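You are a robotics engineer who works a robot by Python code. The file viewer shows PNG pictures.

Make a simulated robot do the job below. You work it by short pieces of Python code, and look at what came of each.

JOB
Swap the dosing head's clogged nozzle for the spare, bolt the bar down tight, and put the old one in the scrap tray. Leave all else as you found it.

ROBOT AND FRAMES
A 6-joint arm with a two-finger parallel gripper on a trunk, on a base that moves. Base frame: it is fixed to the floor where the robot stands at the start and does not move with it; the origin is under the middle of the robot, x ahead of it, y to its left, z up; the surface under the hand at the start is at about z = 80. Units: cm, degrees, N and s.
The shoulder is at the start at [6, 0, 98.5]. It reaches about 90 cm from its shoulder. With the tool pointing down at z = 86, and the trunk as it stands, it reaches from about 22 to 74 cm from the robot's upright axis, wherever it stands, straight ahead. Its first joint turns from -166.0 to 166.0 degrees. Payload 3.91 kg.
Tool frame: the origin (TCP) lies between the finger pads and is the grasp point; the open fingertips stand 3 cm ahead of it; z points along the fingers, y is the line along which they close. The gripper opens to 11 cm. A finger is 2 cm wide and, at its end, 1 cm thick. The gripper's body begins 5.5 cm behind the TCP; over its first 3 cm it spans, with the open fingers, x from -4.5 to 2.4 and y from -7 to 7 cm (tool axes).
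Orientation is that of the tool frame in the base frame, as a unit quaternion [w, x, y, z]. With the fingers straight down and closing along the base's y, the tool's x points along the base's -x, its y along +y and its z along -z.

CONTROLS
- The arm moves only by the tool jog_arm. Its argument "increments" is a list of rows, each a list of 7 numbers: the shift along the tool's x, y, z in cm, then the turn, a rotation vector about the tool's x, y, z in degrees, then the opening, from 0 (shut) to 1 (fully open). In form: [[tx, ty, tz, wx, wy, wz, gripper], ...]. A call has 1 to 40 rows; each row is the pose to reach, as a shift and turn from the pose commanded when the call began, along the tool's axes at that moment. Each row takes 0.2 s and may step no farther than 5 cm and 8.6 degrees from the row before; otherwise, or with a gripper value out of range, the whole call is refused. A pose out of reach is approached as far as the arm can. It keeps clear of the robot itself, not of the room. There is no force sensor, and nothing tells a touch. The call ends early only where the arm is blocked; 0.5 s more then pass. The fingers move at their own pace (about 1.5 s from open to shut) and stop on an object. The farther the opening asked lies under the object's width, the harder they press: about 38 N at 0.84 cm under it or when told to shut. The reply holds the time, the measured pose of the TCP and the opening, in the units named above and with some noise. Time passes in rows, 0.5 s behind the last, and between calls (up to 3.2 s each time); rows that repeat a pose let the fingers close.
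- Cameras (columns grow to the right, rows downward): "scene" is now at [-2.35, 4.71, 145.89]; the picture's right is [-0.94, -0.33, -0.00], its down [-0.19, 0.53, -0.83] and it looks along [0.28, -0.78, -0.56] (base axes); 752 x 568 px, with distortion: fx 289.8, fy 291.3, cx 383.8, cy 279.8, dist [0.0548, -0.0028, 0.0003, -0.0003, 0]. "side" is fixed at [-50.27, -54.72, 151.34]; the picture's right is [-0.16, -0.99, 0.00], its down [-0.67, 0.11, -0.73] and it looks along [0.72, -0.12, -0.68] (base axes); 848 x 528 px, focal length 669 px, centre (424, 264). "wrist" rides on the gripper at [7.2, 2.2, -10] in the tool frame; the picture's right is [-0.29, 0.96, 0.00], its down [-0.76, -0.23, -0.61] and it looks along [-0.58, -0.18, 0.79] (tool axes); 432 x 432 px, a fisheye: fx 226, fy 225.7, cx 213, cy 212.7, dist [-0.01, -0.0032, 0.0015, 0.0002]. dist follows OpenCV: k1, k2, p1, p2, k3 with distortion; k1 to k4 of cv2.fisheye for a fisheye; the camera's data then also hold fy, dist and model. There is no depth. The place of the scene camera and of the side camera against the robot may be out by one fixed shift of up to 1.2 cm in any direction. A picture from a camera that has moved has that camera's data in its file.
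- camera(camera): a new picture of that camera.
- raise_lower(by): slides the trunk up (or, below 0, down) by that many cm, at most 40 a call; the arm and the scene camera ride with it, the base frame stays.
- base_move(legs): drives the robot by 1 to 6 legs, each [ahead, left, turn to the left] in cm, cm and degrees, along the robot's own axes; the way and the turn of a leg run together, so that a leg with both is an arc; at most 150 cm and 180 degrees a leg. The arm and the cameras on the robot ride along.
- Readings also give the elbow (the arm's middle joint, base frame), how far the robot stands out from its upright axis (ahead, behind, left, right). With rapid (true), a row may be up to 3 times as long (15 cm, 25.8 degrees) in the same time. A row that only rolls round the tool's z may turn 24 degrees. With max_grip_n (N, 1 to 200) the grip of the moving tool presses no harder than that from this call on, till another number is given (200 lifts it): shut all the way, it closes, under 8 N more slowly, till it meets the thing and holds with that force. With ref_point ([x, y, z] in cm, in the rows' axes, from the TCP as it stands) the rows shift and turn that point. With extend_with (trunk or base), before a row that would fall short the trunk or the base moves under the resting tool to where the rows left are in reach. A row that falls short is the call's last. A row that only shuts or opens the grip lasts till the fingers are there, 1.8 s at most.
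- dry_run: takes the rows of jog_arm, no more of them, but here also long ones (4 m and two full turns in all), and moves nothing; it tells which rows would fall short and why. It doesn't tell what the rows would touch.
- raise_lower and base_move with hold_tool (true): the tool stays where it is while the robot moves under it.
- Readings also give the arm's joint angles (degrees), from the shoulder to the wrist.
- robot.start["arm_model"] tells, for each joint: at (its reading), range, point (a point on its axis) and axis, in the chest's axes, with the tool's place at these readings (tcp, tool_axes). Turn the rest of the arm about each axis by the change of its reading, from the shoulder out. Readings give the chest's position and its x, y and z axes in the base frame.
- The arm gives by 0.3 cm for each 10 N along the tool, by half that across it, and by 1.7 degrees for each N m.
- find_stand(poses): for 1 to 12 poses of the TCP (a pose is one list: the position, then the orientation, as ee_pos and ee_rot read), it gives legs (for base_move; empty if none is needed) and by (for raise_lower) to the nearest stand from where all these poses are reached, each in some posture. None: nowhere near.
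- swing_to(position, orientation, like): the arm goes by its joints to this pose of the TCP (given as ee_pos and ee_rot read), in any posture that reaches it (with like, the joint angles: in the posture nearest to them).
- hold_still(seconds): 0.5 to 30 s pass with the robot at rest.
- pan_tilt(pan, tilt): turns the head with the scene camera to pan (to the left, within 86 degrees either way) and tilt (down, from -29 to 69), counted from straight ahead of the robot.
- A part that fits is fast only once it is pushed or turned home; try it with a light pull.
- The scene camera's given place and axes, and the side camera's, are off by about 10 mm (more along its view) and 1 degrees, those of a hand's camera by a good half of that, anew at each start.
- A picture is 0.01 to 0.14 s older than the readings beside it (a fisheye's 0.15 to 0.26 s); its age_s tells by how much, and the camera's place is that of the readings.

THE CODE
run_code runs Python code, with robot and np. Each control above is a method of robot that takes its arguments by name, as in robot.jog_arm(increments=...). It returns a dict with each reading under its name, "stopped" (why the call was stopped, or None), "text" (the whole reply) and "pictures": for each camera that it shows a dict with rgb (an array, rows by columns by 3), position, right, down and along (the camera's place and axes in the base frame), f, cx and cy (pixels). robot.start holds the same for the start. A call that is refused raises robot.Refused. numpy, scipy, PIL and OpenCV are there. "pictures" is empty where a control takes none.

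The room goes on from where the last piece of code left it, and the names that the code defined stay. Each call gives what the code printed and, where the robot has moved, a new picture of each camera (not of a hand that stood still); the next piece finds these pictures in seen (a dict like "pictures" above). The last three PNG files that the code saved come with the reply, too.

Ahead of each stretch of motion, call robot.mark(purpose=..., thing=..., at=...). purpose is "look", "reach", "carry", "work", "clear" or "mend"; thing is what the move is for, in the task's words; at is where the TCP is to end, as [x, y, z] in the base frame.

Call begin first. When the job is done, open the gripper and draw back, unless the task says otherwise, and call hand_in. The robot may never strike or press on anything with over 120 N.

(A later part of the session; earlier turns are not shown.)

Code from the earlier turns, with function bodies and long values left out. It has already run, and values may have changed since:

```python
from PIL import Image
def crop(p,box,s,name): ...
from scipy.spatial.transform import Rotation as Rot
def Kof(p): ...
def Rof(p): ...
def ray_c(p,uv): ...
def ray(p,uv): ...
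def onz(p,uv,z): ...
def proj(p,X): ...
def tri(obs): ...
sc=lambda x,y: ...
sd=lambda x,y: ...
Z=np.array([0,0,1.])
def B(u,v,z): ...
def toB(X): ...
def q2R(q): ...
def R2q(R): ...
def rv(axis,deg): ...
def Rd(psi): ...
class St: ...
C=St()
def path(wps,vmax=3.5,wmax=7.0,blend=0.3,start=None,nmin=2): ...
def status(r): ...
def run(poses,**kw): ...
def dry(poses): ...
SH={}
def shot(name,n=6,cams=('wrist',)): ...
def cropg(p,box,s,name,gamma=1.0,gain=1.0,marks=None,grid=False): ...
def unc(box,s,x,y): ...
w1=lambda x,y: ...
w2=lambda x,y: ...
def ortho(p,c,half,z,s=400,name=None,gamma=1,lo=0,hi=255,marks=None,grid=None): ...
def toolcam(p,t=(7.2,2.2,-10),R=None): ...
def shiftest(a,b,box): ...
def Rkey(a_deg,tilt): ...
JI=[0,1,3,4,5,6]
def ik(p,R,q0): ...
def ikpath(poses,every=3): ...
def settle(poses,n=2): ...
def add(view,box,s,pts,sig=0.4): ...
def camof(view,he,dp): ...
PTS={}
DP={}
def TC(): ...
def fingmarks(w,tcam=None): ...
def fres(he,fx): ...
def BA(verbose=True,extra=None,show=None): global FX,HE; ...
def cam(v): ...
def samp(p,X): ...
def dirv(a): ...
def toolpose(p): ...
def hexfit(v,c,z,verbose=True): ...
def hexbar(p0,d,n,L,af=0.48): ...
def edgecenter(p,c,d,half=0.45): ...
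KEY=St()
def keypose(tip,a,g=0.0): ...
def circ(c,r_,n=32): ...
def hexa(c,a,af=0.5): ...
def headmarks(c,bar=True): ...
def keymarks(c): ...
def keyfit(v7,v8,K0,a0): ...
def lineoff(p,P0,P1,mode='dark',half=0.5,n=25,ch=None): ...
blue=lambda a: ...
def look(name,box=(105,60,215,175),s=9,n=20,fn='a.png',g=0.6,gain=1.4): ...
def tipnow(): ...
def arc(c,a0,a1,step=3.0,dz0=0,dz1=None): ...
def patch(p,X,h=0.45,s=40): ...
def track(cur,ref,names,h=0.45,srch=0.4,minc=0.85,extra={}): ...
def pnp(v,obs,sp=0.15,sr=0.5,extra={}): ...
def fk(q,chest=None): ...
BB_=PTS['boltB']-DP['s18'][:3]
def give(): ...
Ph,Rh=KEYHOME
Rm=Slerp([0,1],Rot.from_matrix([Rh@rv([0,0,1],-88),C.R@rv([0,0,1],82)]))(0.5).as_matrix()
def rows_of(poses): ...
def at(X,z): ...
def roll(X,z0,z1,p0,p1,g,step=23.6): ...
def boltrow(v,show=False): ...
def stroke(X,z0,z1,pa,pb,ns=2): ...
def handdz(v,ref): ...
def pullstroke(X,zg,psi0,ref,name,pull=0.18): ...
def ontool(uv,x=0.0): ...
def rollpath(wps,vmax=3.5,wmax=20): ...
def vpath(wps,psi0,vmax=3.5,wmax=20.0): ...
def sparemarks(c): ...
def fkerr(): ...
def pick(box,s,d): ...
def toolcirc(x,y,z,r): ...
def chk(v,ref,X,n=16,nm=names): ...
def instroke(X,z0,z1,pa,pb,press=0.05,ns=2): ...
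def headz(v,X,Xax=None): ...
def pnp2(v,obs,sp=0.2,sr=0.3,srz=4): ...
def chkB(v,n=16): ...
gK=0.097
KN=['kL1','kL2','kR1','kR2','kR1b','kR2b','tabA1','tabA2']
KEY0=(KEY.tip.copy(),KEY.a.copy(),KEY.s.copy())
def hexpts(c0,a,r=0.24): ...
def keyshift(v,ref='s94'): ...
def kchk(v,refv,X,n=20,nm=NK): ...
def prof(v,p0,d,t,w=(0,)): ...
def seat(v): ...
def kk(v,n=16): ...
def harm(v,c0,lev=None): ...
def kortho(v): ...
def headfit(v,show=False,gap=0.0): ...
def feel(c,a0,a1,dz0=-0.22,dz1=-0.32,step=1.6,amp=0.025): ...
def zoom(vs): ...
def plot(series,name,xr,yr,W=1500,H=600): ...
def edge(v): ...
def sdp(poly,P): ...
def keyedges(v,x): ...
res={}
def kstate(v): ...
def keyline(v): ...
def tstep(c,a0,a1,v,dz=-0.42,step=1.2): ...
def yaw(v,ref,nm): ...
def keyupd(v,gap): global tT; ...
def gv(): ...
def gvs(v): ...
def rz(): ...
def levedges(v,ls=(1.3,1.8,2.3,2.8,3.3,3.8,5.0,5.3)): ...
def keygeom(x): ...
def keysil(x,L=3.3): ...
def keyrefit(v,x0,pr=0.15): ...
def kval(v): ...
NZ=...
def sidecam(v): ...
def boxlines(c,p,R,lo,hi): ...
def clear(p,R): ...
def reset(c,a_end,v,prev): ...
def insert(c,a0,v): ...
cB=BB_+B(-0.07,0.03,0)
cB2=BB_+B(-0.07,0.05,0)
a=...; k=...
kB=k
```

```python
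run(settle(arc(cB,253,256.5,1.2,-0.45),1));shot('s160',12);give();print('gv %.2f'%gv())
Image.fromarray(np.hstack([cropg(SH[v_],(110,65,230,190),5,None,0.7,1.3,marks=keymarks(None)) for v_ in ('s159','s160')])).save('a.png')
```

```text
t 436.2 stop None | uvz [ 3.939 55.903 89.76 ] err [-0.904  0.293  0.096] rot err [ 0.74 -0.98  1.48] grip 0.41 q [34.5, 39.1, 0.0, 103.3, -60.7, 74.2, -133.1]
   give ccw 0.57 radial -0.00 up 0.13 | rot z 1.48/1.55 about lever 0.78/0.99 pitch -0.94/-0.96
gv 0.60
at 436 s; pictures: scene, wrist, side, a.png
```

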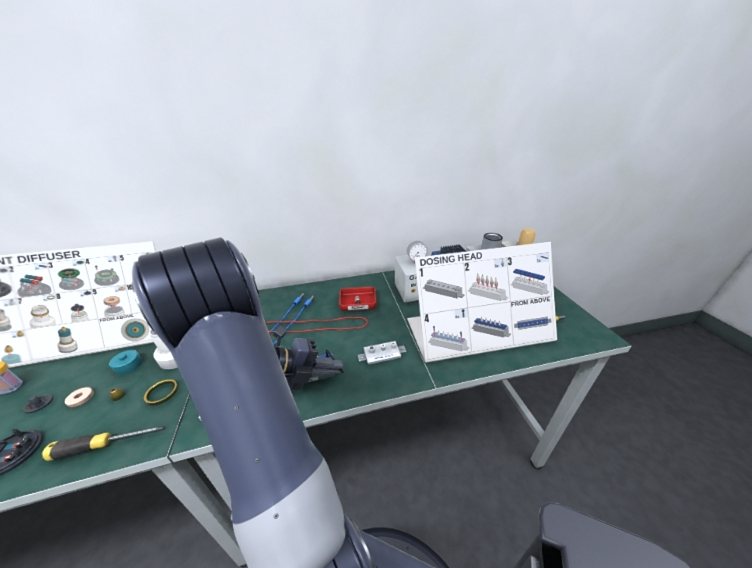

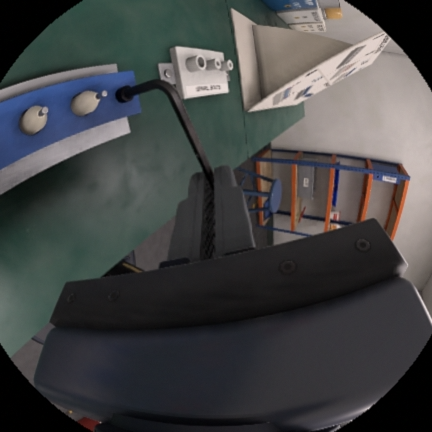

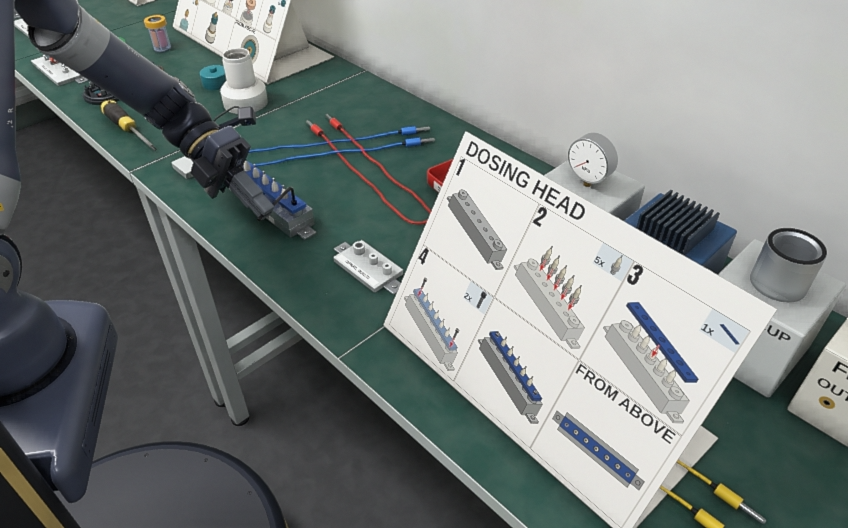

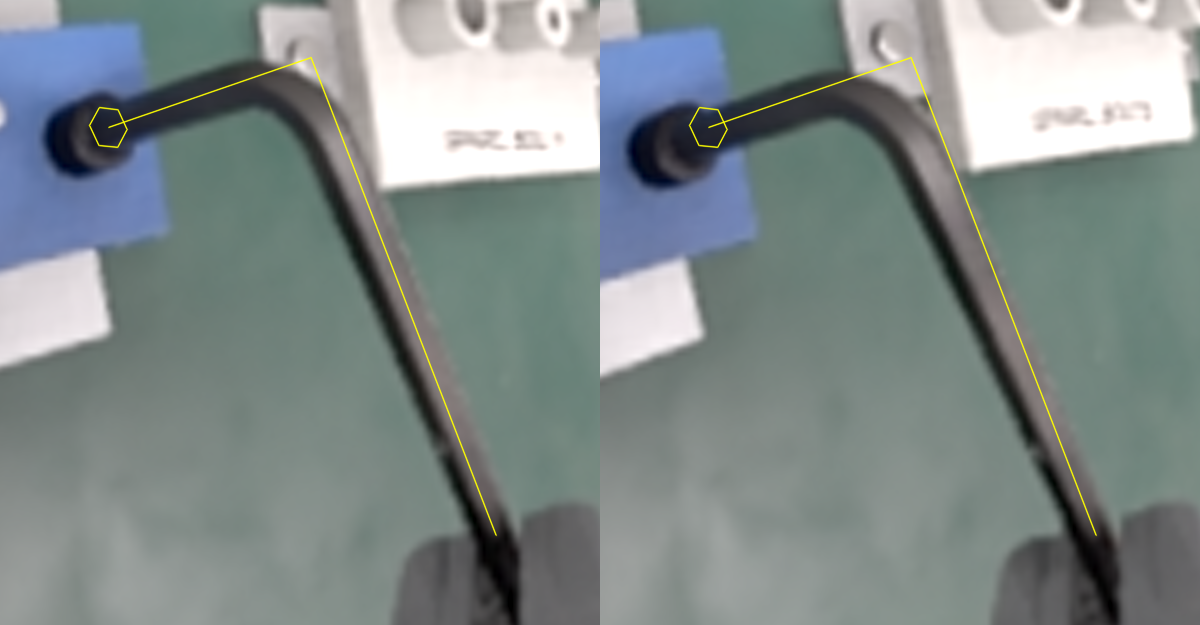

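```python
robot.mark(purpose="clear",thing="bolt",at=keypose(cB+1.5*Z,244)[0].round(2).tolist())
ps=arc(cB,256.5,244,2.5,-0.44,-0.38)+[keypose(cB+d*Z,244) for d in (-0.3,-0.1,0.25,0.8,1.3,1.5)]
run(settle(ps,1));tipnow();shot('s161',24)
res['s161']=keyrefit('s161',res['s153'][0][:4]+np.array([0,0.01,0.03,0.08]),pr=0.12);S=keyupd('s161',BB_[2]+0.03)
Image.fromarray(np.hstack([cropg(SH[v_],(108,68,228,190),7,None,0.7,1.4,marks=[np.r_[p,p[:1]] for p in keysil(res[v_][0])]+list(res[v_][1])) for v_ in ('s153','s161')])).save('a.png')
def frame(a,s): 
    a=a/np.linalg.norm(a);s=s-a*(s@a);s/=np.linalg.norm(s);return np.c_[a,s,np.cross(a,s)]
Kh=Ph+Rh@(KEY0[0]-3.3*KEY0[2]);Mw=frame(Rh@KEY0[1],Rh@KEY0[2]);print(toB(Kh),toB(Mw[:,0]),toB(Mw[:,1]))
Rn=Mw@frame(KEY.a,KEY.s).T;Pn=Kh-Rn@(KEY.tip-3.3*KEY.s)
def fing(p,R,g):
    o=[]
    for sg in (1,-1):
        P_=np.array([[x,sg*(g/2+y),z] for x in (-1,1) for y in (0,1) for z in (3.0,2.0,1.0)]);W=np.array([toB(q) for q in p+P_@R.T]);low=W[W[:,2]<81.45]
        o.append(('min z %.2f'%W[:,2].min(),'min v below block top %.2f'%(low[:,1].min() if len(low) else 99)))
    return o
print('old',toB(Ph),fing(Ph,Rh,1.05));print('new',toB(Pn),fing(Pn,Rn,1.05),np.degrees(Rot.from_matrix(Rh.T@Rn).as_rotvec()))
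```

```text
t 439.0 stop None | uvz [ 3.166 55.809 91.61 ] err [-0.123  0.129 -0.004] rot err [ 0.11 -0.01 -0.09] grip 0.41 q [35.3, 32.4, 0.0, 110.5, -68.8, 66.6, -135.2]
   fk tip-cmd [ 0.06 -0.04  0.1 ] rot [-0.04 -0.16 -0.08]
s161 roll 3.4 thy 8.6 dx 0.090 dz 0.223 bias -0.03 med 0.09 n 38
tip change [ 0.055  0.043 -0.039] cmd tip [ 4.416 62.789 87.111]
socket (commanded frame) [ 4.395 62.671 85.584]
[33.468 56.909 81.515] [0.122 0.993 0.   ] [-0.993  0.122 -0.   ]
old [35.482 63.765 83.547] [('min z 80.19', 'min v below block top 62.73'), ('min z 81.21', 'min v below block top 63.02')]
new [35.65  63.439 83.696] [('min z 80.26', 'min v below block top 62.72'), ('min z 81.37', 'min v below block top 63.14')] [ 2.838 -8.018 -0.206]
at 439 s; pictures: scene, wrist, side, a.png
```

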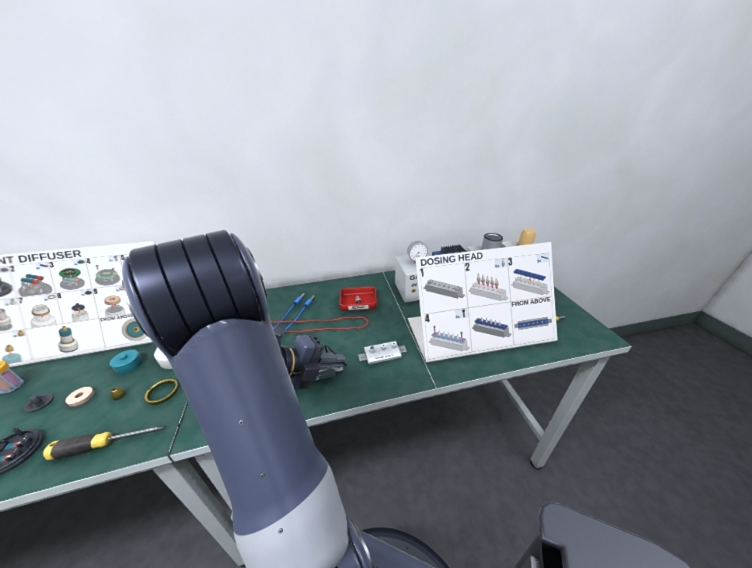

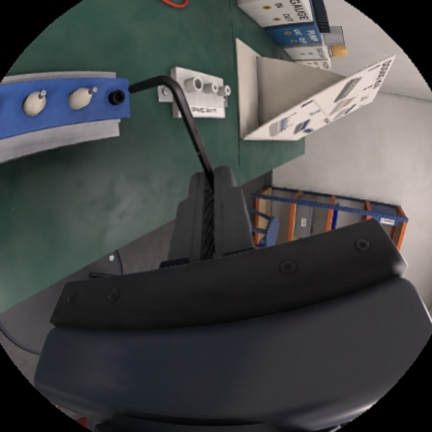

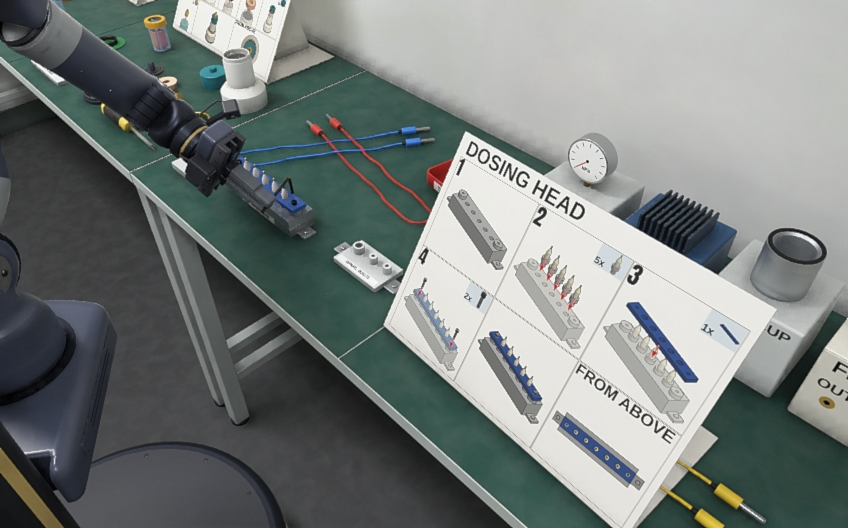

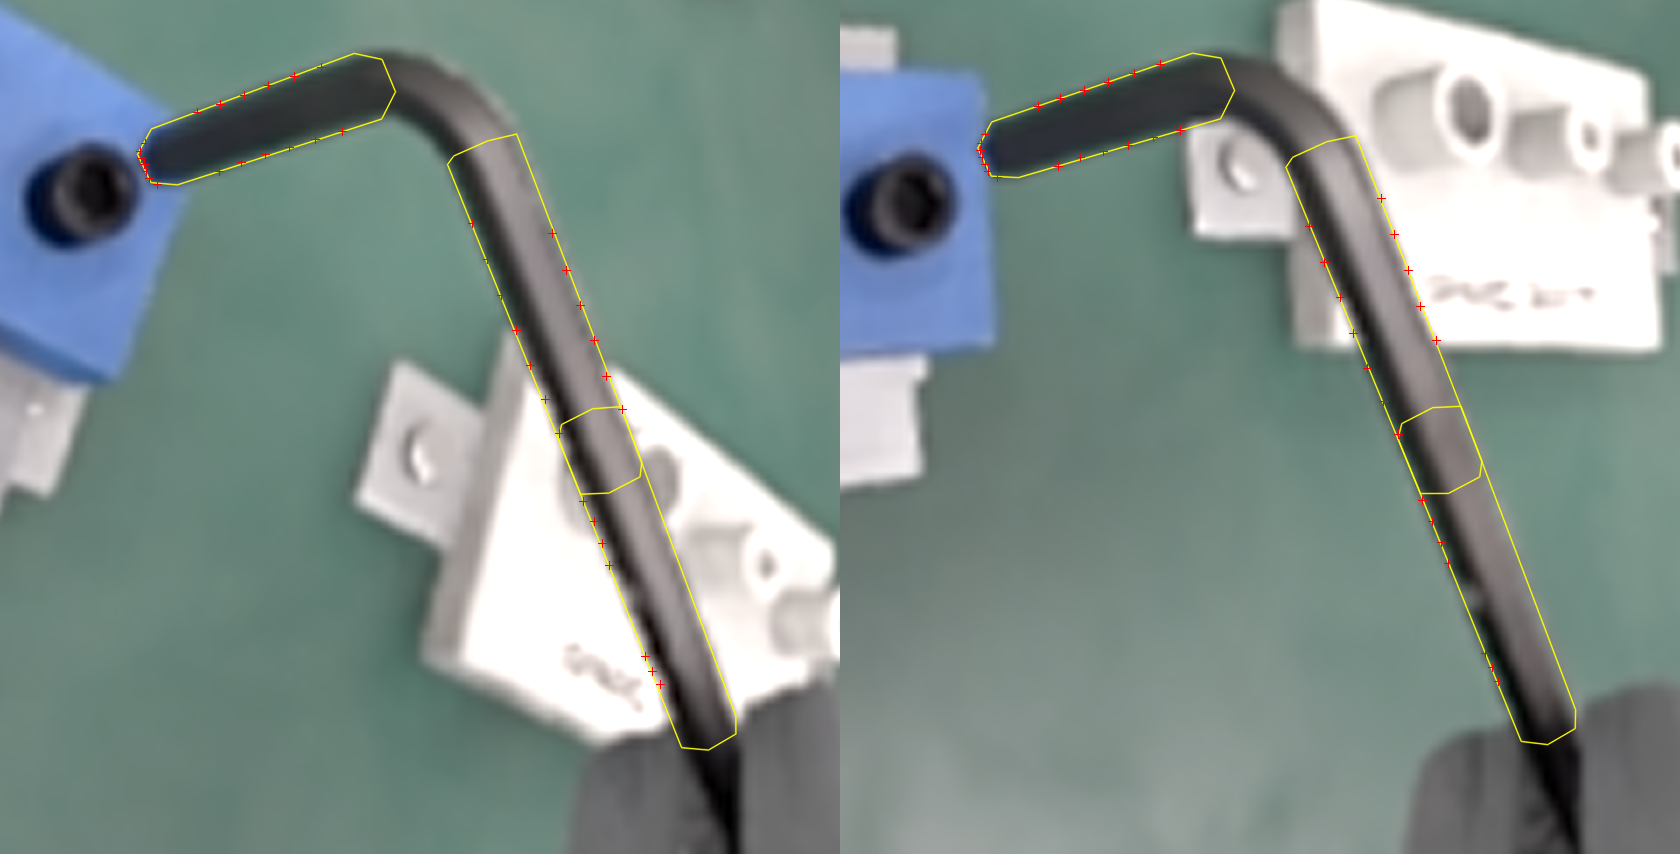

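```python
print(toB(C.p), C.R, C.g)
print(toB(Pn), Rn)
print(toB(Ph), Rh)
print(Rm)
print(KEY.__dict__)
```

```text
[ 3.289 55.68  91.614] [[ 0.82  -0.253 -0.513]
 [-0.569 -0.457 -0.684]
 [-0.062  0.853 -0.518]] 0.0
[35.65  63.439 83.696] [[-0.716  0.626 -0.307]
 [ 0.688  0.56  -0.462]
 [-0.117 -0.542 -0.832]]
[35.482 63.765 83.547] [[-0.667  0.646 -0.373]
 [ 0.745  0.577 -0.333]
 [ 0.    -0.5   -0.866]]
[[-0.458 -0.735 -0.5  ]
 [-0.538  0.677 -0.502]
 [ 0.707  0.039 -0.706]]
{'tip': array([ 7.312, -2.709,  3.36 ]), 'a': array([-0.99 , -0.005,  0.142]), 's': array([ 0.081, -0.84 ,  0.537])}
at 439 s; pictures: none, as the robot has not moved
```

```python
print(JI, np.array(C.last['joint angles']).round(0))
def keypts(p,R):
    return p+R@KEY.tip
print('Kh',toB(Kh), 'tip at Pn', toB(Pn+Rn@KEY.tip), 'a',Rn@KEY.a,'s',Rn@KEY.s)
print('dirv',dirv(0),dirv(90),B(1,0,0)-B(0,0,0),B(0,1,0)-B(0,0,0))
shot('s162',3,('scene','side','wrist'))
Image.fromarray(SH['s162_scene']['rgb']).save('a.png');Image.fromarray(SH['s162_side']['rgb']).save('b.png');Image.fromarray(SH['s162']['rgb']).save('c.png')
```

```text
[0, 1, 3, 4, 5, 6] [  35.   32.    0.  110.  -69.   67. -135.]
Kh [33.468 56.909 81.515] tip at Pn [30.193 57.311 81.514] a [ 0.662 -0.749  0.   ] s [-0.749 -0.662 -0.   ]
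dirv [0.824 0.566 0.   ] [ 0.566 -0.824  0.   ] [0.824 0.566 0.   ] [ 0.566 -0.824  0.   ]
at 439 s; pictures: a.png, b.png, c.png
```

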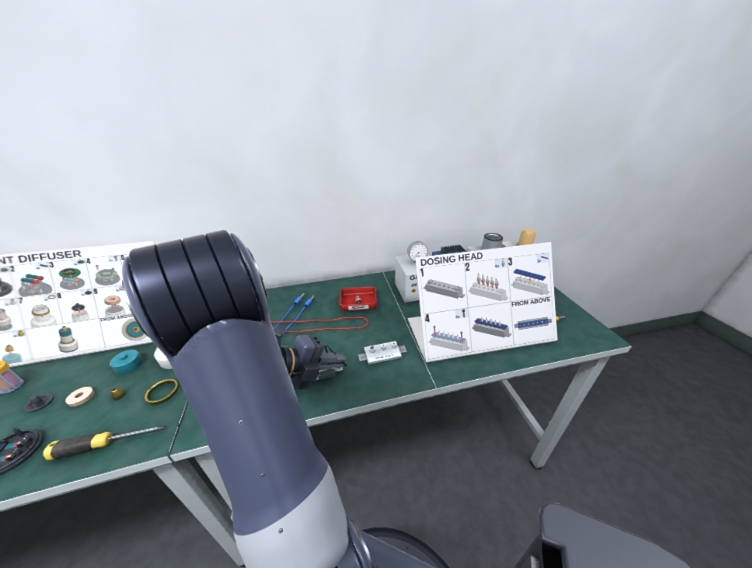

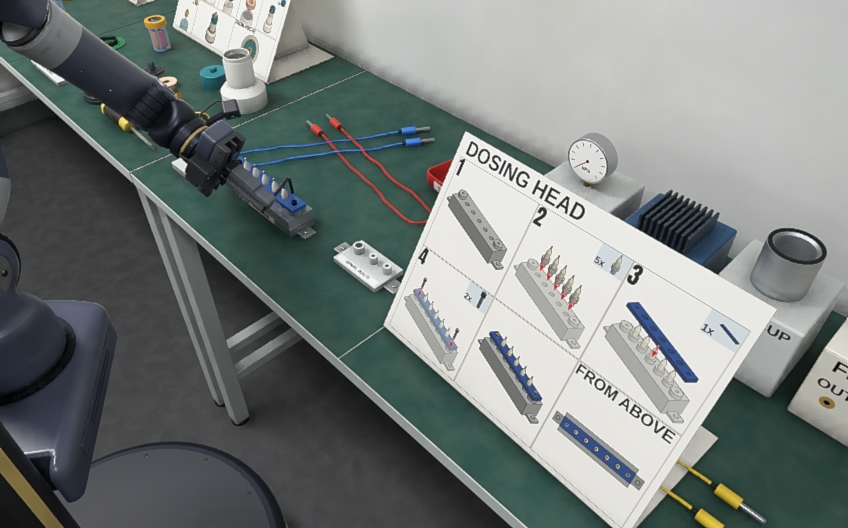

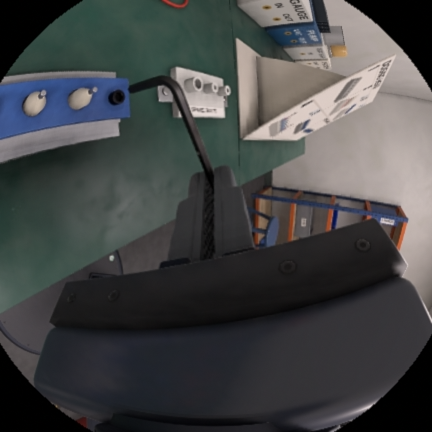

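```python
q0=np.array(C.last['joint angles'],float)
Pg=Pn+B(0,0.1,0)-B(0,0,0)
qe,e=ik(Pg+3*Z,Rn,np.array([50,30,0,90,0,40,40.]));print(qe.round(0),e)
for qq in (SH['s91']['q'],SH['s92']['q']): print(np.round(qq))
print(toB(SH['s91']['ee']),toB(SH['s92']['ee']))
from scipy.interpolate import CubicSpline
# joint interpolation
for t in np.linspace(0,1,11):
    q=q0+(qe-q0)*t;p,R=fk(q)
    print(round(t,1),toB(p).round(1),'tip',toB(p+R@KEY.tip).round(1),'corner',toB(p+R@(KEY.tip-3.3*KEY.s)).round(1),'z',R[:,2].round(2),clear(p,R))
```

```text
[ 13.  55.   0.  62. -32.  78.  44.] 7.854041434786308e-14
[ 15.  60.   0.  55. -25.  84.  40.]
[ 16.  60.   0.  57. -25.  81.  40.]
[36.383 63.64  84.98 ] [35.295 63.863 83.57 ]
0.0 [ 3.4 55.6 91.7] tip [ 4.5 62.8 87.2] corner [ 4.5 62.7 90.5] z [-0.52 -0.68 -0.52] [7.5, 10.5, 8.6, 5.5]
0.1 [ 5.9 57.4 91.4] tip [ 5.9 65.6 89.1] corner [ 5.7 64.6 92.2] z [-0.51 -0.67 -0.54] [4.8, 8.2, 7.7, 3.9]
0.2 [ 8.6 59.  91. ] tip [ 7.2 67.3 90.8] corner [ 6.9 65.5 93.5] z [-0.5  -0.66 -0.57] [3.8, 6.6, 7.8, 1.7]
0.3 [11.5 60.3 90.5] tip [ 8.3 68.  92.2] corner [ 8.2 65.5 94.3] z [-0.48 -0.64 -0.59] [2.9, 5.2, 7.4, 0.8]
0.4 [14.5 61.5 90. ] tip [ 9.6 67.8 92.9] corner [ 9.8 64.8 94.3] z [-0.47 -0.63 -0.63] [4.8, 4.5, 8.2, 0.4]
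0.5 [17.8 62.5 89.5] tip [11.3 66.7 92.9] corner [12.  63.6 93.7] z [-0.45 -0.61 -0.66] [6.3, 5.3, 9.8, 0.2]
0.6 [21.1 63.2 88.9] tip [13.5 65.1 92.2] corner [14.9 62.1 92.4] z [-0.42 -0.58 -0.69] [7.1, 7.1, 11.7, 0.0]
0.7 [24.6 63.6 88.3] tip [16.5 63.1 90.7] corner [18.5 60.5 90.6] z [-0.4  -0.56 -0.73] [9.0, 9.1, 13.6, 1.2]
0.8 [28.2 63.9 87.8] tip [20.3 61.1 88.8] corner [22.9 59.1 88.5] z [-0.37 -0.53 -0.76] [11.0, 11.7, 15.3, 3.4]
0.9 [31.9 63.8 87.2] tip [24.9 59.1 86.7] corner [27.9 57.9 86.4] z [-0.34 -0.5  -0.8 ] [12.8, 13.8, 16.9, 6.4]
1.0 [35.6 63.5 86.7] tip [30.2 57.4 84.5] corner [33.5 57.  84.5] z [-0.31 -0.46 -0.83] [14.2, 16.3, 18.9, 10.3]
at 439 s; pictures: none, as the robot has not moved
```

```python
qe,e=ik(Pg+2.2*Z,Rn,qe)
pe0,Re0=fk(q0);pe1,Re1=fk(qe)
dp0=C.p-pe0;dR0=Rot.from_matrix(C.R@pe0.reshape(3,1).dot(np.zeros((1,3))).T*0+C.R@Re0.T).as_rotvec()
N=27
w=np.ones(N);w[0]=w[-1]=0.35;w[1]=w[-2]=0.75
ts=np.cumsum(w)/w.sum()
V=B(0,1,0)-B(0,0,0);U=B(1,0,0)-B(0,0,0)
pl=[]
for t in ts:
    p,R=fk(q0+(qe-q0)*t)
    R=Rot.from_rotvec(dR0*(1-t)).as_matrix()@R
    bump=np.sin(np.pi*t)
    p=p+dp0*(1-t)+Z*3.0*bump**0.9-V*2.2*bump**2
    pl.append((p,R,0.0))
pl[-1]=(Pg+2.2*Z,Rn,0.0)
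def keyclear(p,R):
    cor=KEY.tip-3.3*KEY.s
    K=np.array([KEY.tip+(cor-KEY.tip)*t for t in np.linspace(0,1,6)]+[cor+KEY.a*t for t in np.linspace(0,11,14)])
    W=p+K@R.T
    return round(float(np.linalg.norm(W[:,None]-NZ[None],axis=2).min()),1), round(float(W[:,2].min()),1)
prev=(C.p,C.R)
for p,R,g in pl:
    print(toB(p).round(1),'tip',toB(p+R@KEY.tip).round(1),clear(p,R),keyclear(p,R),round(np.linalg.norm(p-prev[0]),1),round(np.degrees(Rot.from_matrix(prev[1].T@R).magnitude()),1));prev=(p,R)
ikpath(pl,6);
```

```text
[ 3.6 55.9 91.7] tip [ 4.6 63.2 87.5] [7.1, 10.1, 8.4, 5.2] (2.4, 87.5) 0.4 2.8
[ 4.4 56.4 91.9] tip [ 5.1 64.1 88.4] [6.4, 9.6, 8.2, 4.9] (2.6, 88.4) 0.9 6.1
[ 5.4 57.  92.2] tip [ 5.7 65.1 89.5] [5.6, 9.2, 8.5, 4.8] (3.5, 89.5) 1.2 8.1
[ 6.4 57.5 92.4] tip [ 6.2 65.8 90.6] [5.2, 8.7, 8.8, 4.1] (4.6, 89.5) 1.2 8.1
[ 7.5 57.9 92.5] tip [ 6.7 66.3 91.6] [5.2, 8.5, 9.3, 3.6] (5.5, 89.2) 1.2 8.0
[ 8.6 58.3 92.6] tip [ 7.2 66.6 92.5] [5.5, 8.4, 9.6, 3.5] (5.4, 88.9) 1.2 8.0
[ 9.7 58.5 92.7] tip [ 7.6 66.7 93.4] [5.4, 8.2, 9.8, 3.7] (5.3, 88.6) 1.2 8.0
[10.9 58.8 92.7] tip [ 8.1 66.7 94.1] [5.3, 8.1, 10.0, 3.3] (5.1, 88.4) 1.2 8.0
[12.1 59.1 92.7] tip [ 8.6 66.5 94.7] [5.5, 7.6, 10.0, 3.3] (4.8, 88.1) 1.2 7.9
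[13.3 59.3 92.6] tip [ 9.1 66.2 95.1] [6.2, 7.3, 10.2, 2.7] (4.4, 87.9) 1.2 7.9
[14.5 59.5 92.5] tip [ 9.6 65.8 95.4] [7.1, 7.4, 10.7, 2.7] (3.7, 87.6) 1.3 7.9
[15.8 59.8 92.4] tip [10.2 65.4 95.6] [7.9, 7.5, 11.4, 2.3] (3.1, 87.4) 1.3 7.8
[17.1 60.1 92.2] tip [10.9 64.8 95.6] [8.6, 7.8, 12.1, 2.2] (2.5, 87.2) 1.3 7.8
[18.4 60.4 91.9] tip [11.7 64.3 95.4] [9.2, 8.2, 12.7, 2.1] (1.8, 87.0) 1.4 7.8
[19.7 60.8 91.6] tip [12.5 63.7 95. ] [9.3, 8.6, 13.2, 1.7] (1.6, 86.8) 1.4 7.8
[21.1 61.2 91.3] tip [13.5 63.2 94.5] [9.5, 9.2, 13.8, 2.1] (1.4, 86.6) 1.4 7.7
[22.5 61.6 90.9] tip [14.6 62.6 93.9] [9.8, 9.8, 14.4, 2.4] (2.0, 86.4) 1.5 7.7
[23.8 62.  90.5] tip [15.8 62.  93.1] [10.4, 10.4, 15.0, 2.2] (2.7, 86.2) 1.5 7.7
[25.3 62.4 90. ] tip [17.1 61.5 92.2] [10.9, 11.0, 15.5, 2.6] (3.4, 86.0) 1.5 7.6
[26.7 62.8 89.6] tip [18.6 60.9 91.2] [11.4, 11.6, 16.0, 3.2] (4.1, 85.8) 1.6 7.6
[28.1 63.1 89. ] tip [20.2 60.4 90.1] [11.9, 12.4, 16.4, 4.1] (4.2, 85.5) 1.6 7.5
[29.6 63.4 88.5] tip [21.9 59.8 88.9] [12.4, 13.1, 16.7, 4.8] (4.2, 85.3) 1.6 7.5
[31.  63.6 87.9] tip [23.7 59.2 87.7] [12.9, 13.6, 17.0, 5.8] (3.8, 85.0) 1.6 7.5
[32.5 63.7 87.3] tip [25.7 58.7 86.5] [13.1, 14.3, 17.3, 7.1] (4.8, 84.6) 1.6 7.4
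[34.  63.7 86.7] tip [27.8 58.1 85.2] [13.3, 15.0, 17.7, 8.6] (6.6, 84.2) 1.6 7.4
[35.1 63.6 86.2] tip [29.4 57.6 84.2] [13.6, 15.6, 18.1, 9.8] (8.3, 83.9) 1.2 5.5
[35.6 63.5 85.9] tip [30.2 57.4 83.7] [13.7, 15.9, 18.4, 10.3] (9.2, 83.7) 0.6 2.6
0 [ 3.6 55.9 91.7] [  35.   33.  110.  -68.   67. -133.] 0.0
6 [ 9.7 58.5 92.7] [ 29.  34. 100. -59.  71. -94.] 0.0
12 [17.1 60.1 92.2] [ 23.  38.  91. -50.  74. -50.] 0.0
18 [25.3 62.4 90. ] [ 19.  46.  78. -42.  76.  -7.] 0.0
24 [34.  63.7 86.7] [ 14.  54.  64. -34.  77.  36.] 0.0
26 [35.6 63.5 85.9] [ 13.  56.  62. -32.  77.  44.] 0.0
min [  13.   33.   62.  -68.   67. -133.] max [ 35.  56. 110. -32.  77.  44.] maxstep [1. 1. 2. 2. 1. 7.]
at 439 s; pictures: none, as the robot has not moved
```

```python
pl=[]
for t in ts:
    p,R=fk(q0+(qe-q0)*t)
    R=Rot.from_rotvec(dR0*(1-t)).as_matrix()@R
    bump=max(np.sin(np.pi*t),0)
    p=p+dp0*(1-t)+Z*3.8*bump**0.9-V*2.8*bump**2
    pl.append((p,R,0.0))
pl[-1]=(Pg+2.2*Z,Rn,0.0)
print(min(keyclear(p,R)[0] for p,R,g in pl),np.min([clear(p,R) for p,R,g in pl],0))
robot.mark(purpose='carry',thing='hex key',at=[float(x) for x in Pg])
r=run(pl)
shot('s163',6,('wrist','side'))
p=SH['s163']
cropg(p,(60,0,380,260),3,'a.png',gamma=0.7,marks=keymarks(p))
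cropg(SH['s91'],(60,0,380,260),3,'b.png',gamma=0.7)
cropg(SH['s163_side'],(120,80,360,260),4,'c.png',gamma=0.7);
```

```text
2.1 [5.5 8.1 8.3 2.6]
t 445.5 stop None | uvz [35.652 63.538 86.12 ] err [ 0.002 -0.     0.224] rot err [-0.12  0.03 -0.03] grip 0.41 q [13.0, 55.7, 0.0, 62.2, -32.1, 77.4, 44.3]
at 446 s; pictures: scene, wrist, side, a.png, b.png, c.png
```

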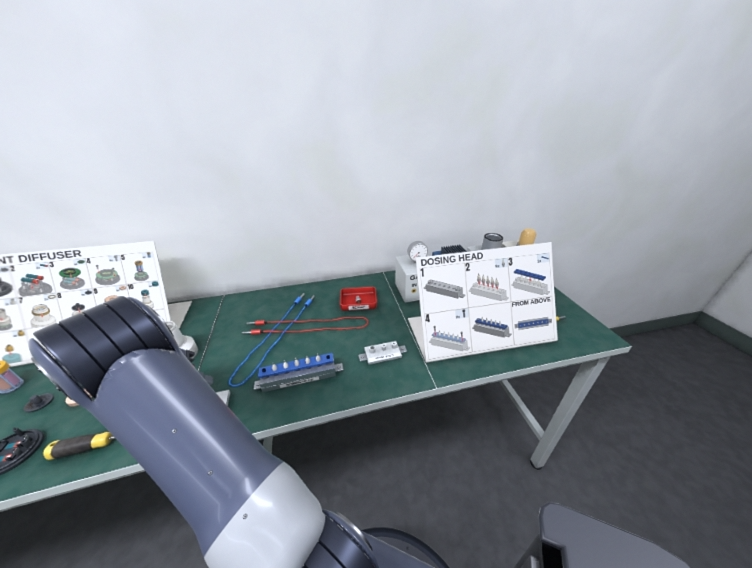

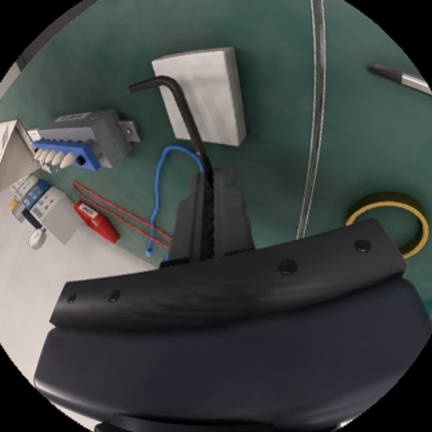

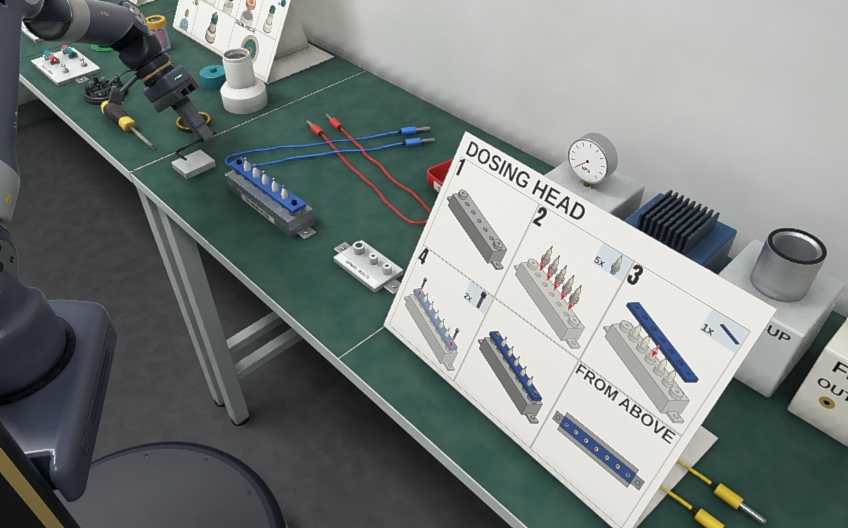

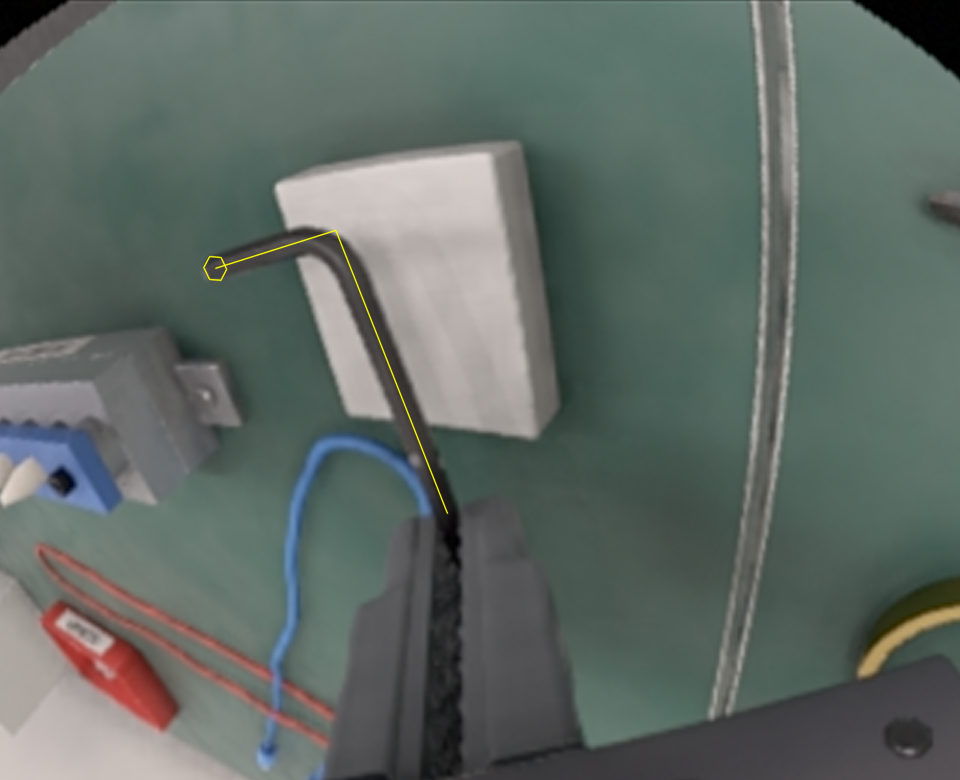

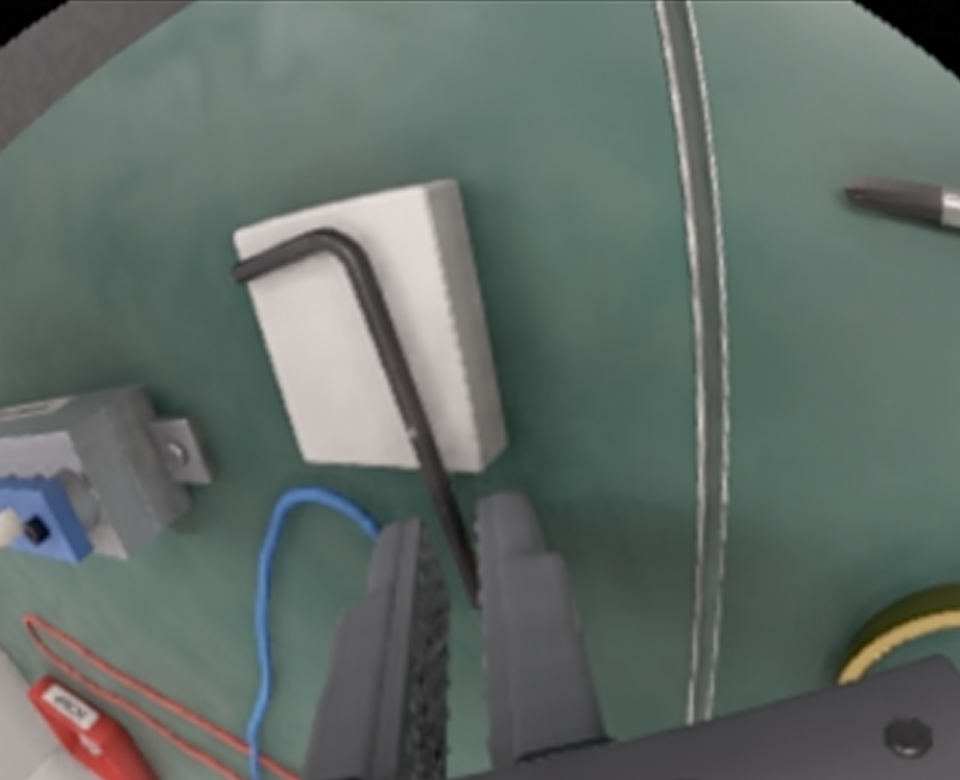

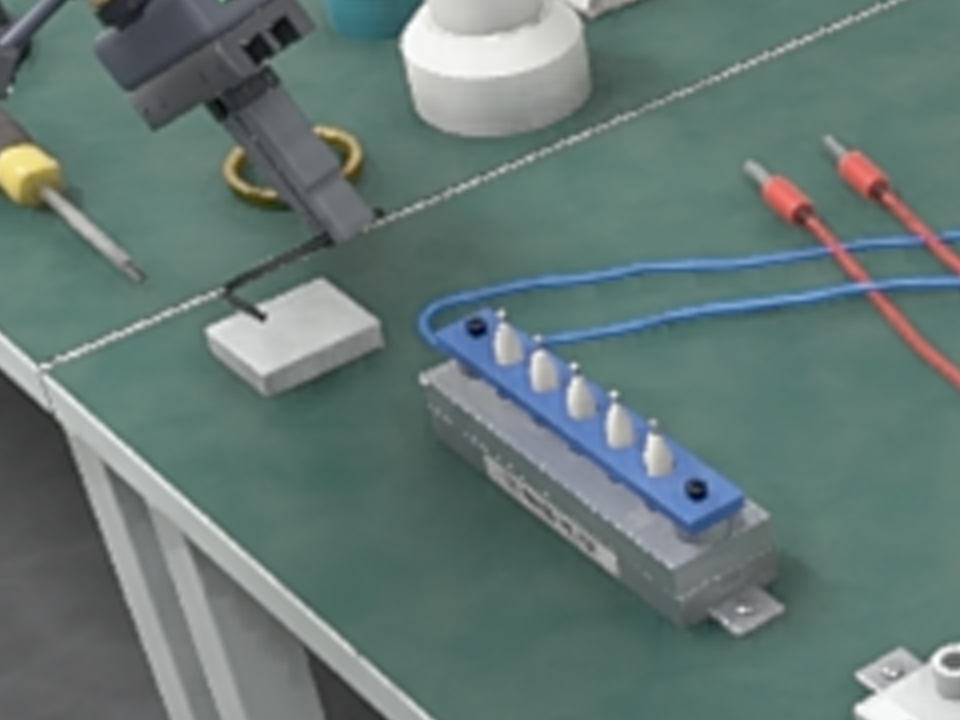

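```python
print(KN,{n:toB(PTS[n]).round(2).tolist() for n in KN})
toolpose(SH['s163'])
c=cam('s163')
obs={}
for ref in ('s91','s92'):
    o=track(c,cam(ref),KN,srch=0.5,minc=0.8)
    print(ref,list(o));obs.update(o)
c=pnp('s163',obs)
cropg(SH['s163'],(60,0,380,260),3,'a.png',gamma=0.7,marks=[proj(c,PTS[n])[0] for n in KN]+keymarks(c));
for v in ('s91','s92'): print(v,toB(DP[v][:3]).round(2),np.degrees(toB(DP[v][3:])).round(2),toB(SH[v]['ee']-SH[v]['cp']).round(2))
```

```text
['kL1', 'kL2', 'kR1', 'kR2', 'kR1b', 'kR2b', 'tabA1', 'tabA2'] {'kL1': [30.05, 56.34, 81.26], 'kL2': [30.0, 62.52, 81.26], 'kR1': [35.24, 56.35, 81.25], 'kR2': [35.19, 62.53, 81.27], 'kR1b': [35.28, 56.36, 80.11], 'kR2b': [35.31, 62.36, 80.21], 'tabA1': [24.3, 61.58, 80.25], 'tabA2': [24.29, 63.96, 80.27]}
s91 ['kL1', 'kL2', 'kR1', 'kR2', 'kR1b', 'kR2b', 'tabA1', 'tabA2']
s92 ['kL1', 'kL2', 'kR1', 'kR2', 'kR1b', 'kR2b', 'tabA1', 'tabA2']
s163 n 8 rms 0.24 d [ 0.08  0.02 -0.11] rot [ 0.47 -0.11 -0.12] []
s91 [ 0.19 -0.05 -0.04] [-0.04  0.12 -0.03] [ 0.11 -0.02  0.05]
s92 [ 0.01 -0.06  0.03] [ 0.04  0.01 -0.03] [-0.13  0.07  0.02]
at 446 s; pictures: a.png
```

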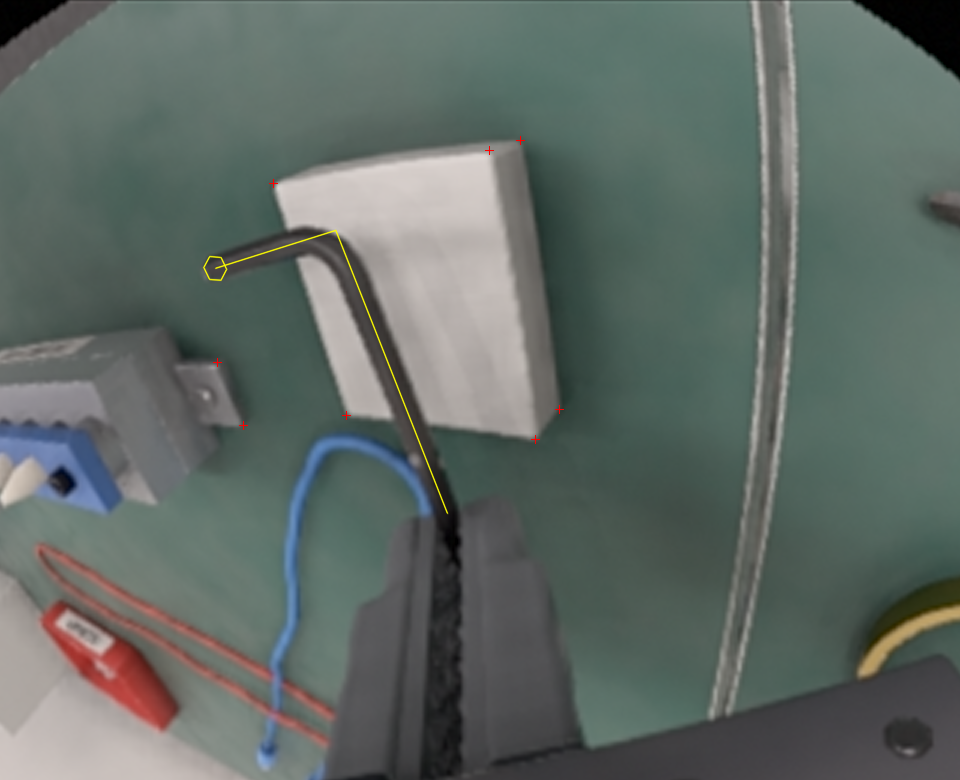

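```python
Pf=Pg+0.10*Z
robot.mark(purpose='carry',thing='hex key',at=[float(x) for x in Pf])
pl=[(Pf+h*Z,Rn,0.0) for h in (1.7,1.1,0.6,0.25,0.07,0.0)]
r=run(pl)
shot('s164',6,('wrist','side'))
toolpose(SH['s164']);c=cam('s164')
obs=track(c,cam('s163'),KN,srch=0.5,minc=0.8);c=pnp('s164',obs)
pt,Rt=c['pt'],c['Rt'];cor=KEY.tip-3.3*KEY.s
print('tip',toB(pt+Rt@KEY.tip).round(2),'corner',toB(pt+Rt@cor).round(2),'edge',toB(pt+Rt@(cor+5.6*KEY.a)).round(2));tipnow()
cropg(SH['s164'],(60,0,380,260),3,'a.png',gamma=0.7,marks=keymarks(c))
cropg(SH['s92'],(60,0,380,260),3,'b.png',gamma=0.7)
cropg(SH['s164_side'],(150,110,270,200),8,'c.png',gamma=0.7);
```

```text
t 446.9 stop None | uvz [35.661 63.508 83.82 ] err [ 0.011 -0.031  0.024] rot err [-0.12  0.03 -0.03] grip 0.41 q [13.1, 57.7, 0.0, 62.5, -32.4, 75.4, 45.5]
s164 n 8 rms 0.24 d [ 0.04 -0.03  0.1 ] rot [ 0.23  0.08 -0.07] []
tip [30.24 57.36 81.73] corner [33.52 56.97 81.74] edge [34.2  62.52 81.72]
   fk tip-cmd [ 0.04 -0.06  0.15] rot [-0.04  0.05  0.01]
at 447 s; pictures: scene, wrist, side, a.png, b.png, c.png
```

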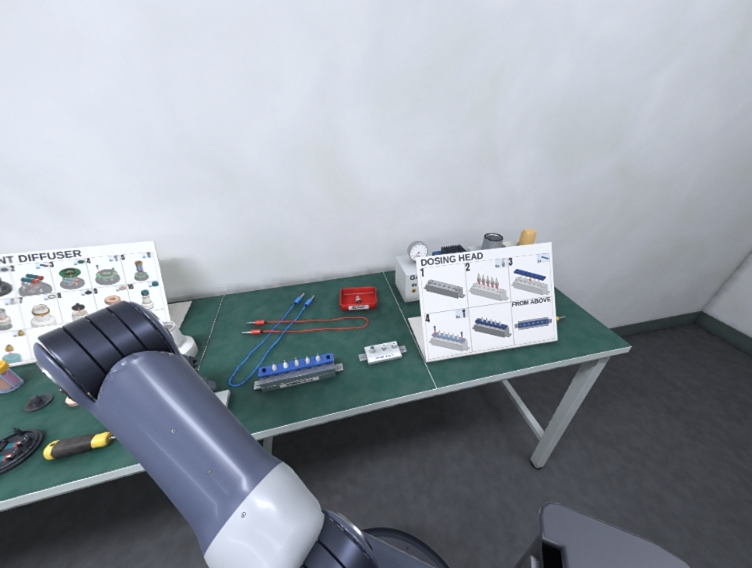

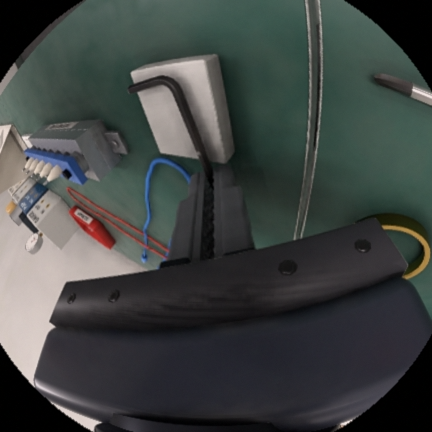

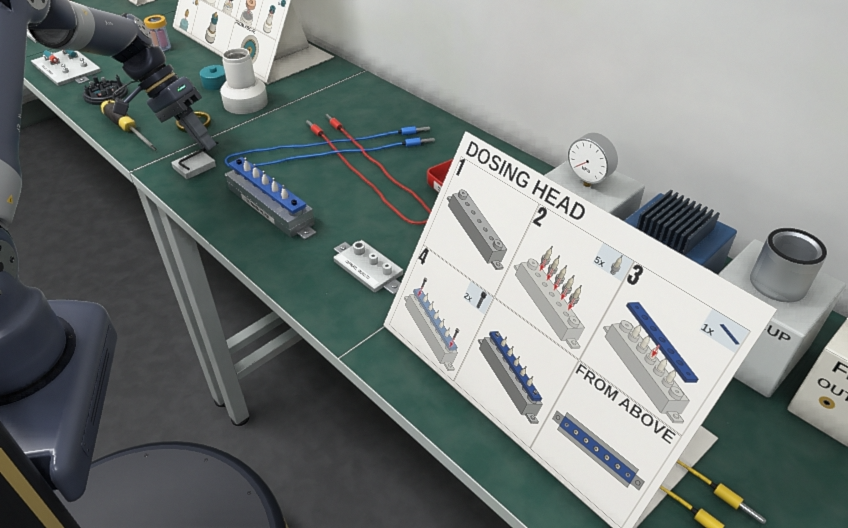

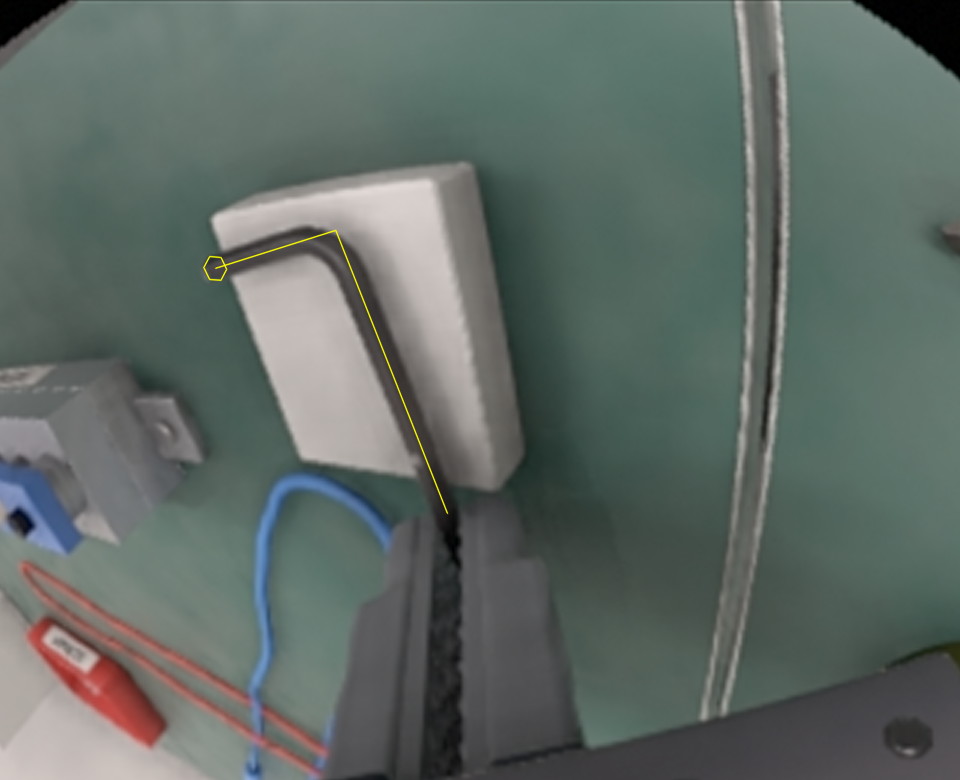

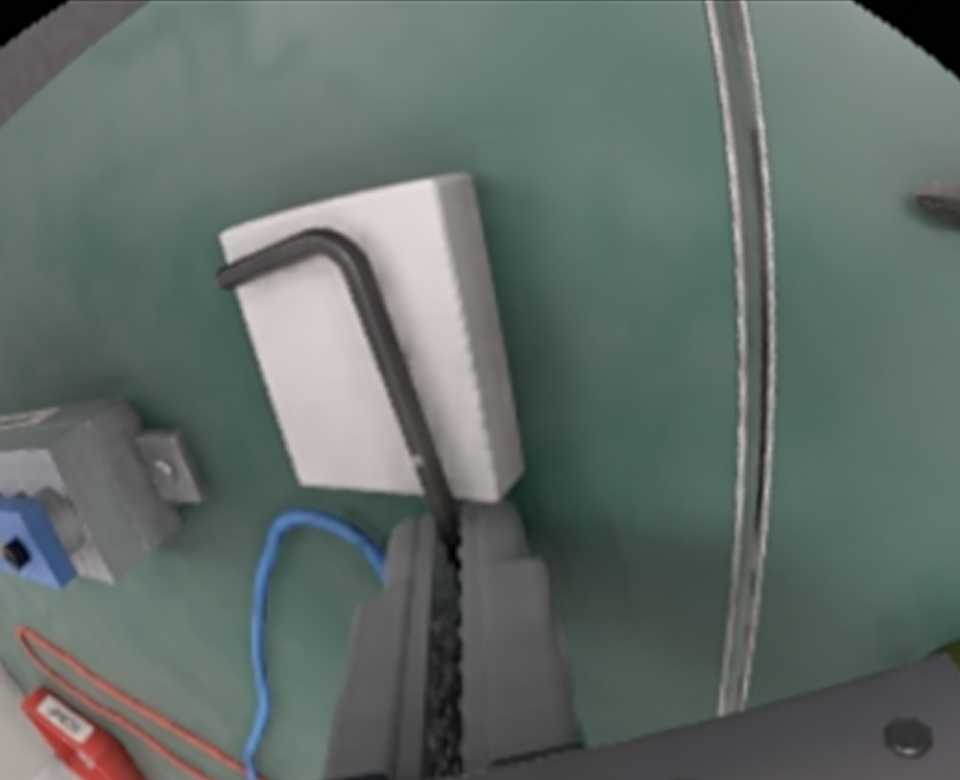

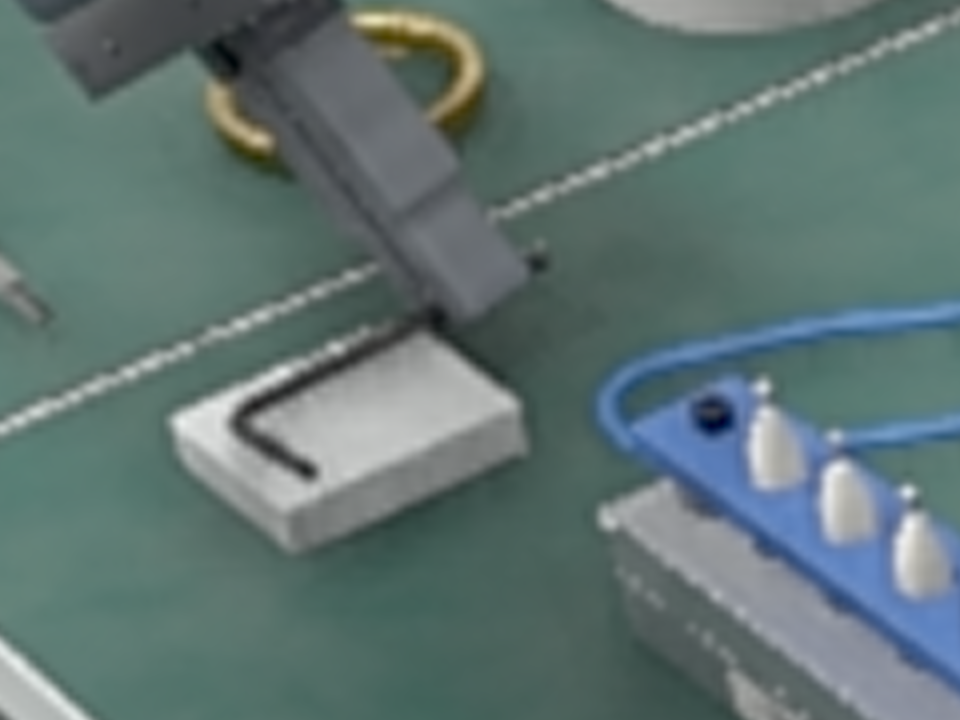

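```python
Pf=Pg-0.07*Z
robot.mark(purpose='carry',thing='hex key',at=[float(x) for x in Pf])
r=run([(Pf+0.06*Z,Rn,0.0),(Pf,Rn,0.0)])
Pb=Pf-Rn[:,2]*4.0
robot.mark(purpose='clear',thing='hex key',at=[float(x) for x in Pb])
r=run([(Pf,Rn,gK)])
shot('s165',4,('wrist',))
print(C.last['grip_width'])
cropg(SH['s165'],(60,0,380,260),3,'a.png',gamma=0.7);
```

```text
t 447.6 stop None | uvz [35.663 63.558 83.8  ] err [0.013 0.019 0.174] rot err [-0.12  0.03 -0.03] grip 0.41 q [13.0, 57.7, 0.0, 62.6, -32.4, 75.4, 45.6]
t 448.2 stop None | uvz [35.537 63.617 83.71 ] err [-0.113  0.078  0.084] rot err [-0.04  0.15  0.01] grip 1.11 q [13.0, 57.8, 0.0, 62.5, -32.5, 75.4, 45.6]
1.11
at 448 s; pictures: scene, wrist, side, a.png
```

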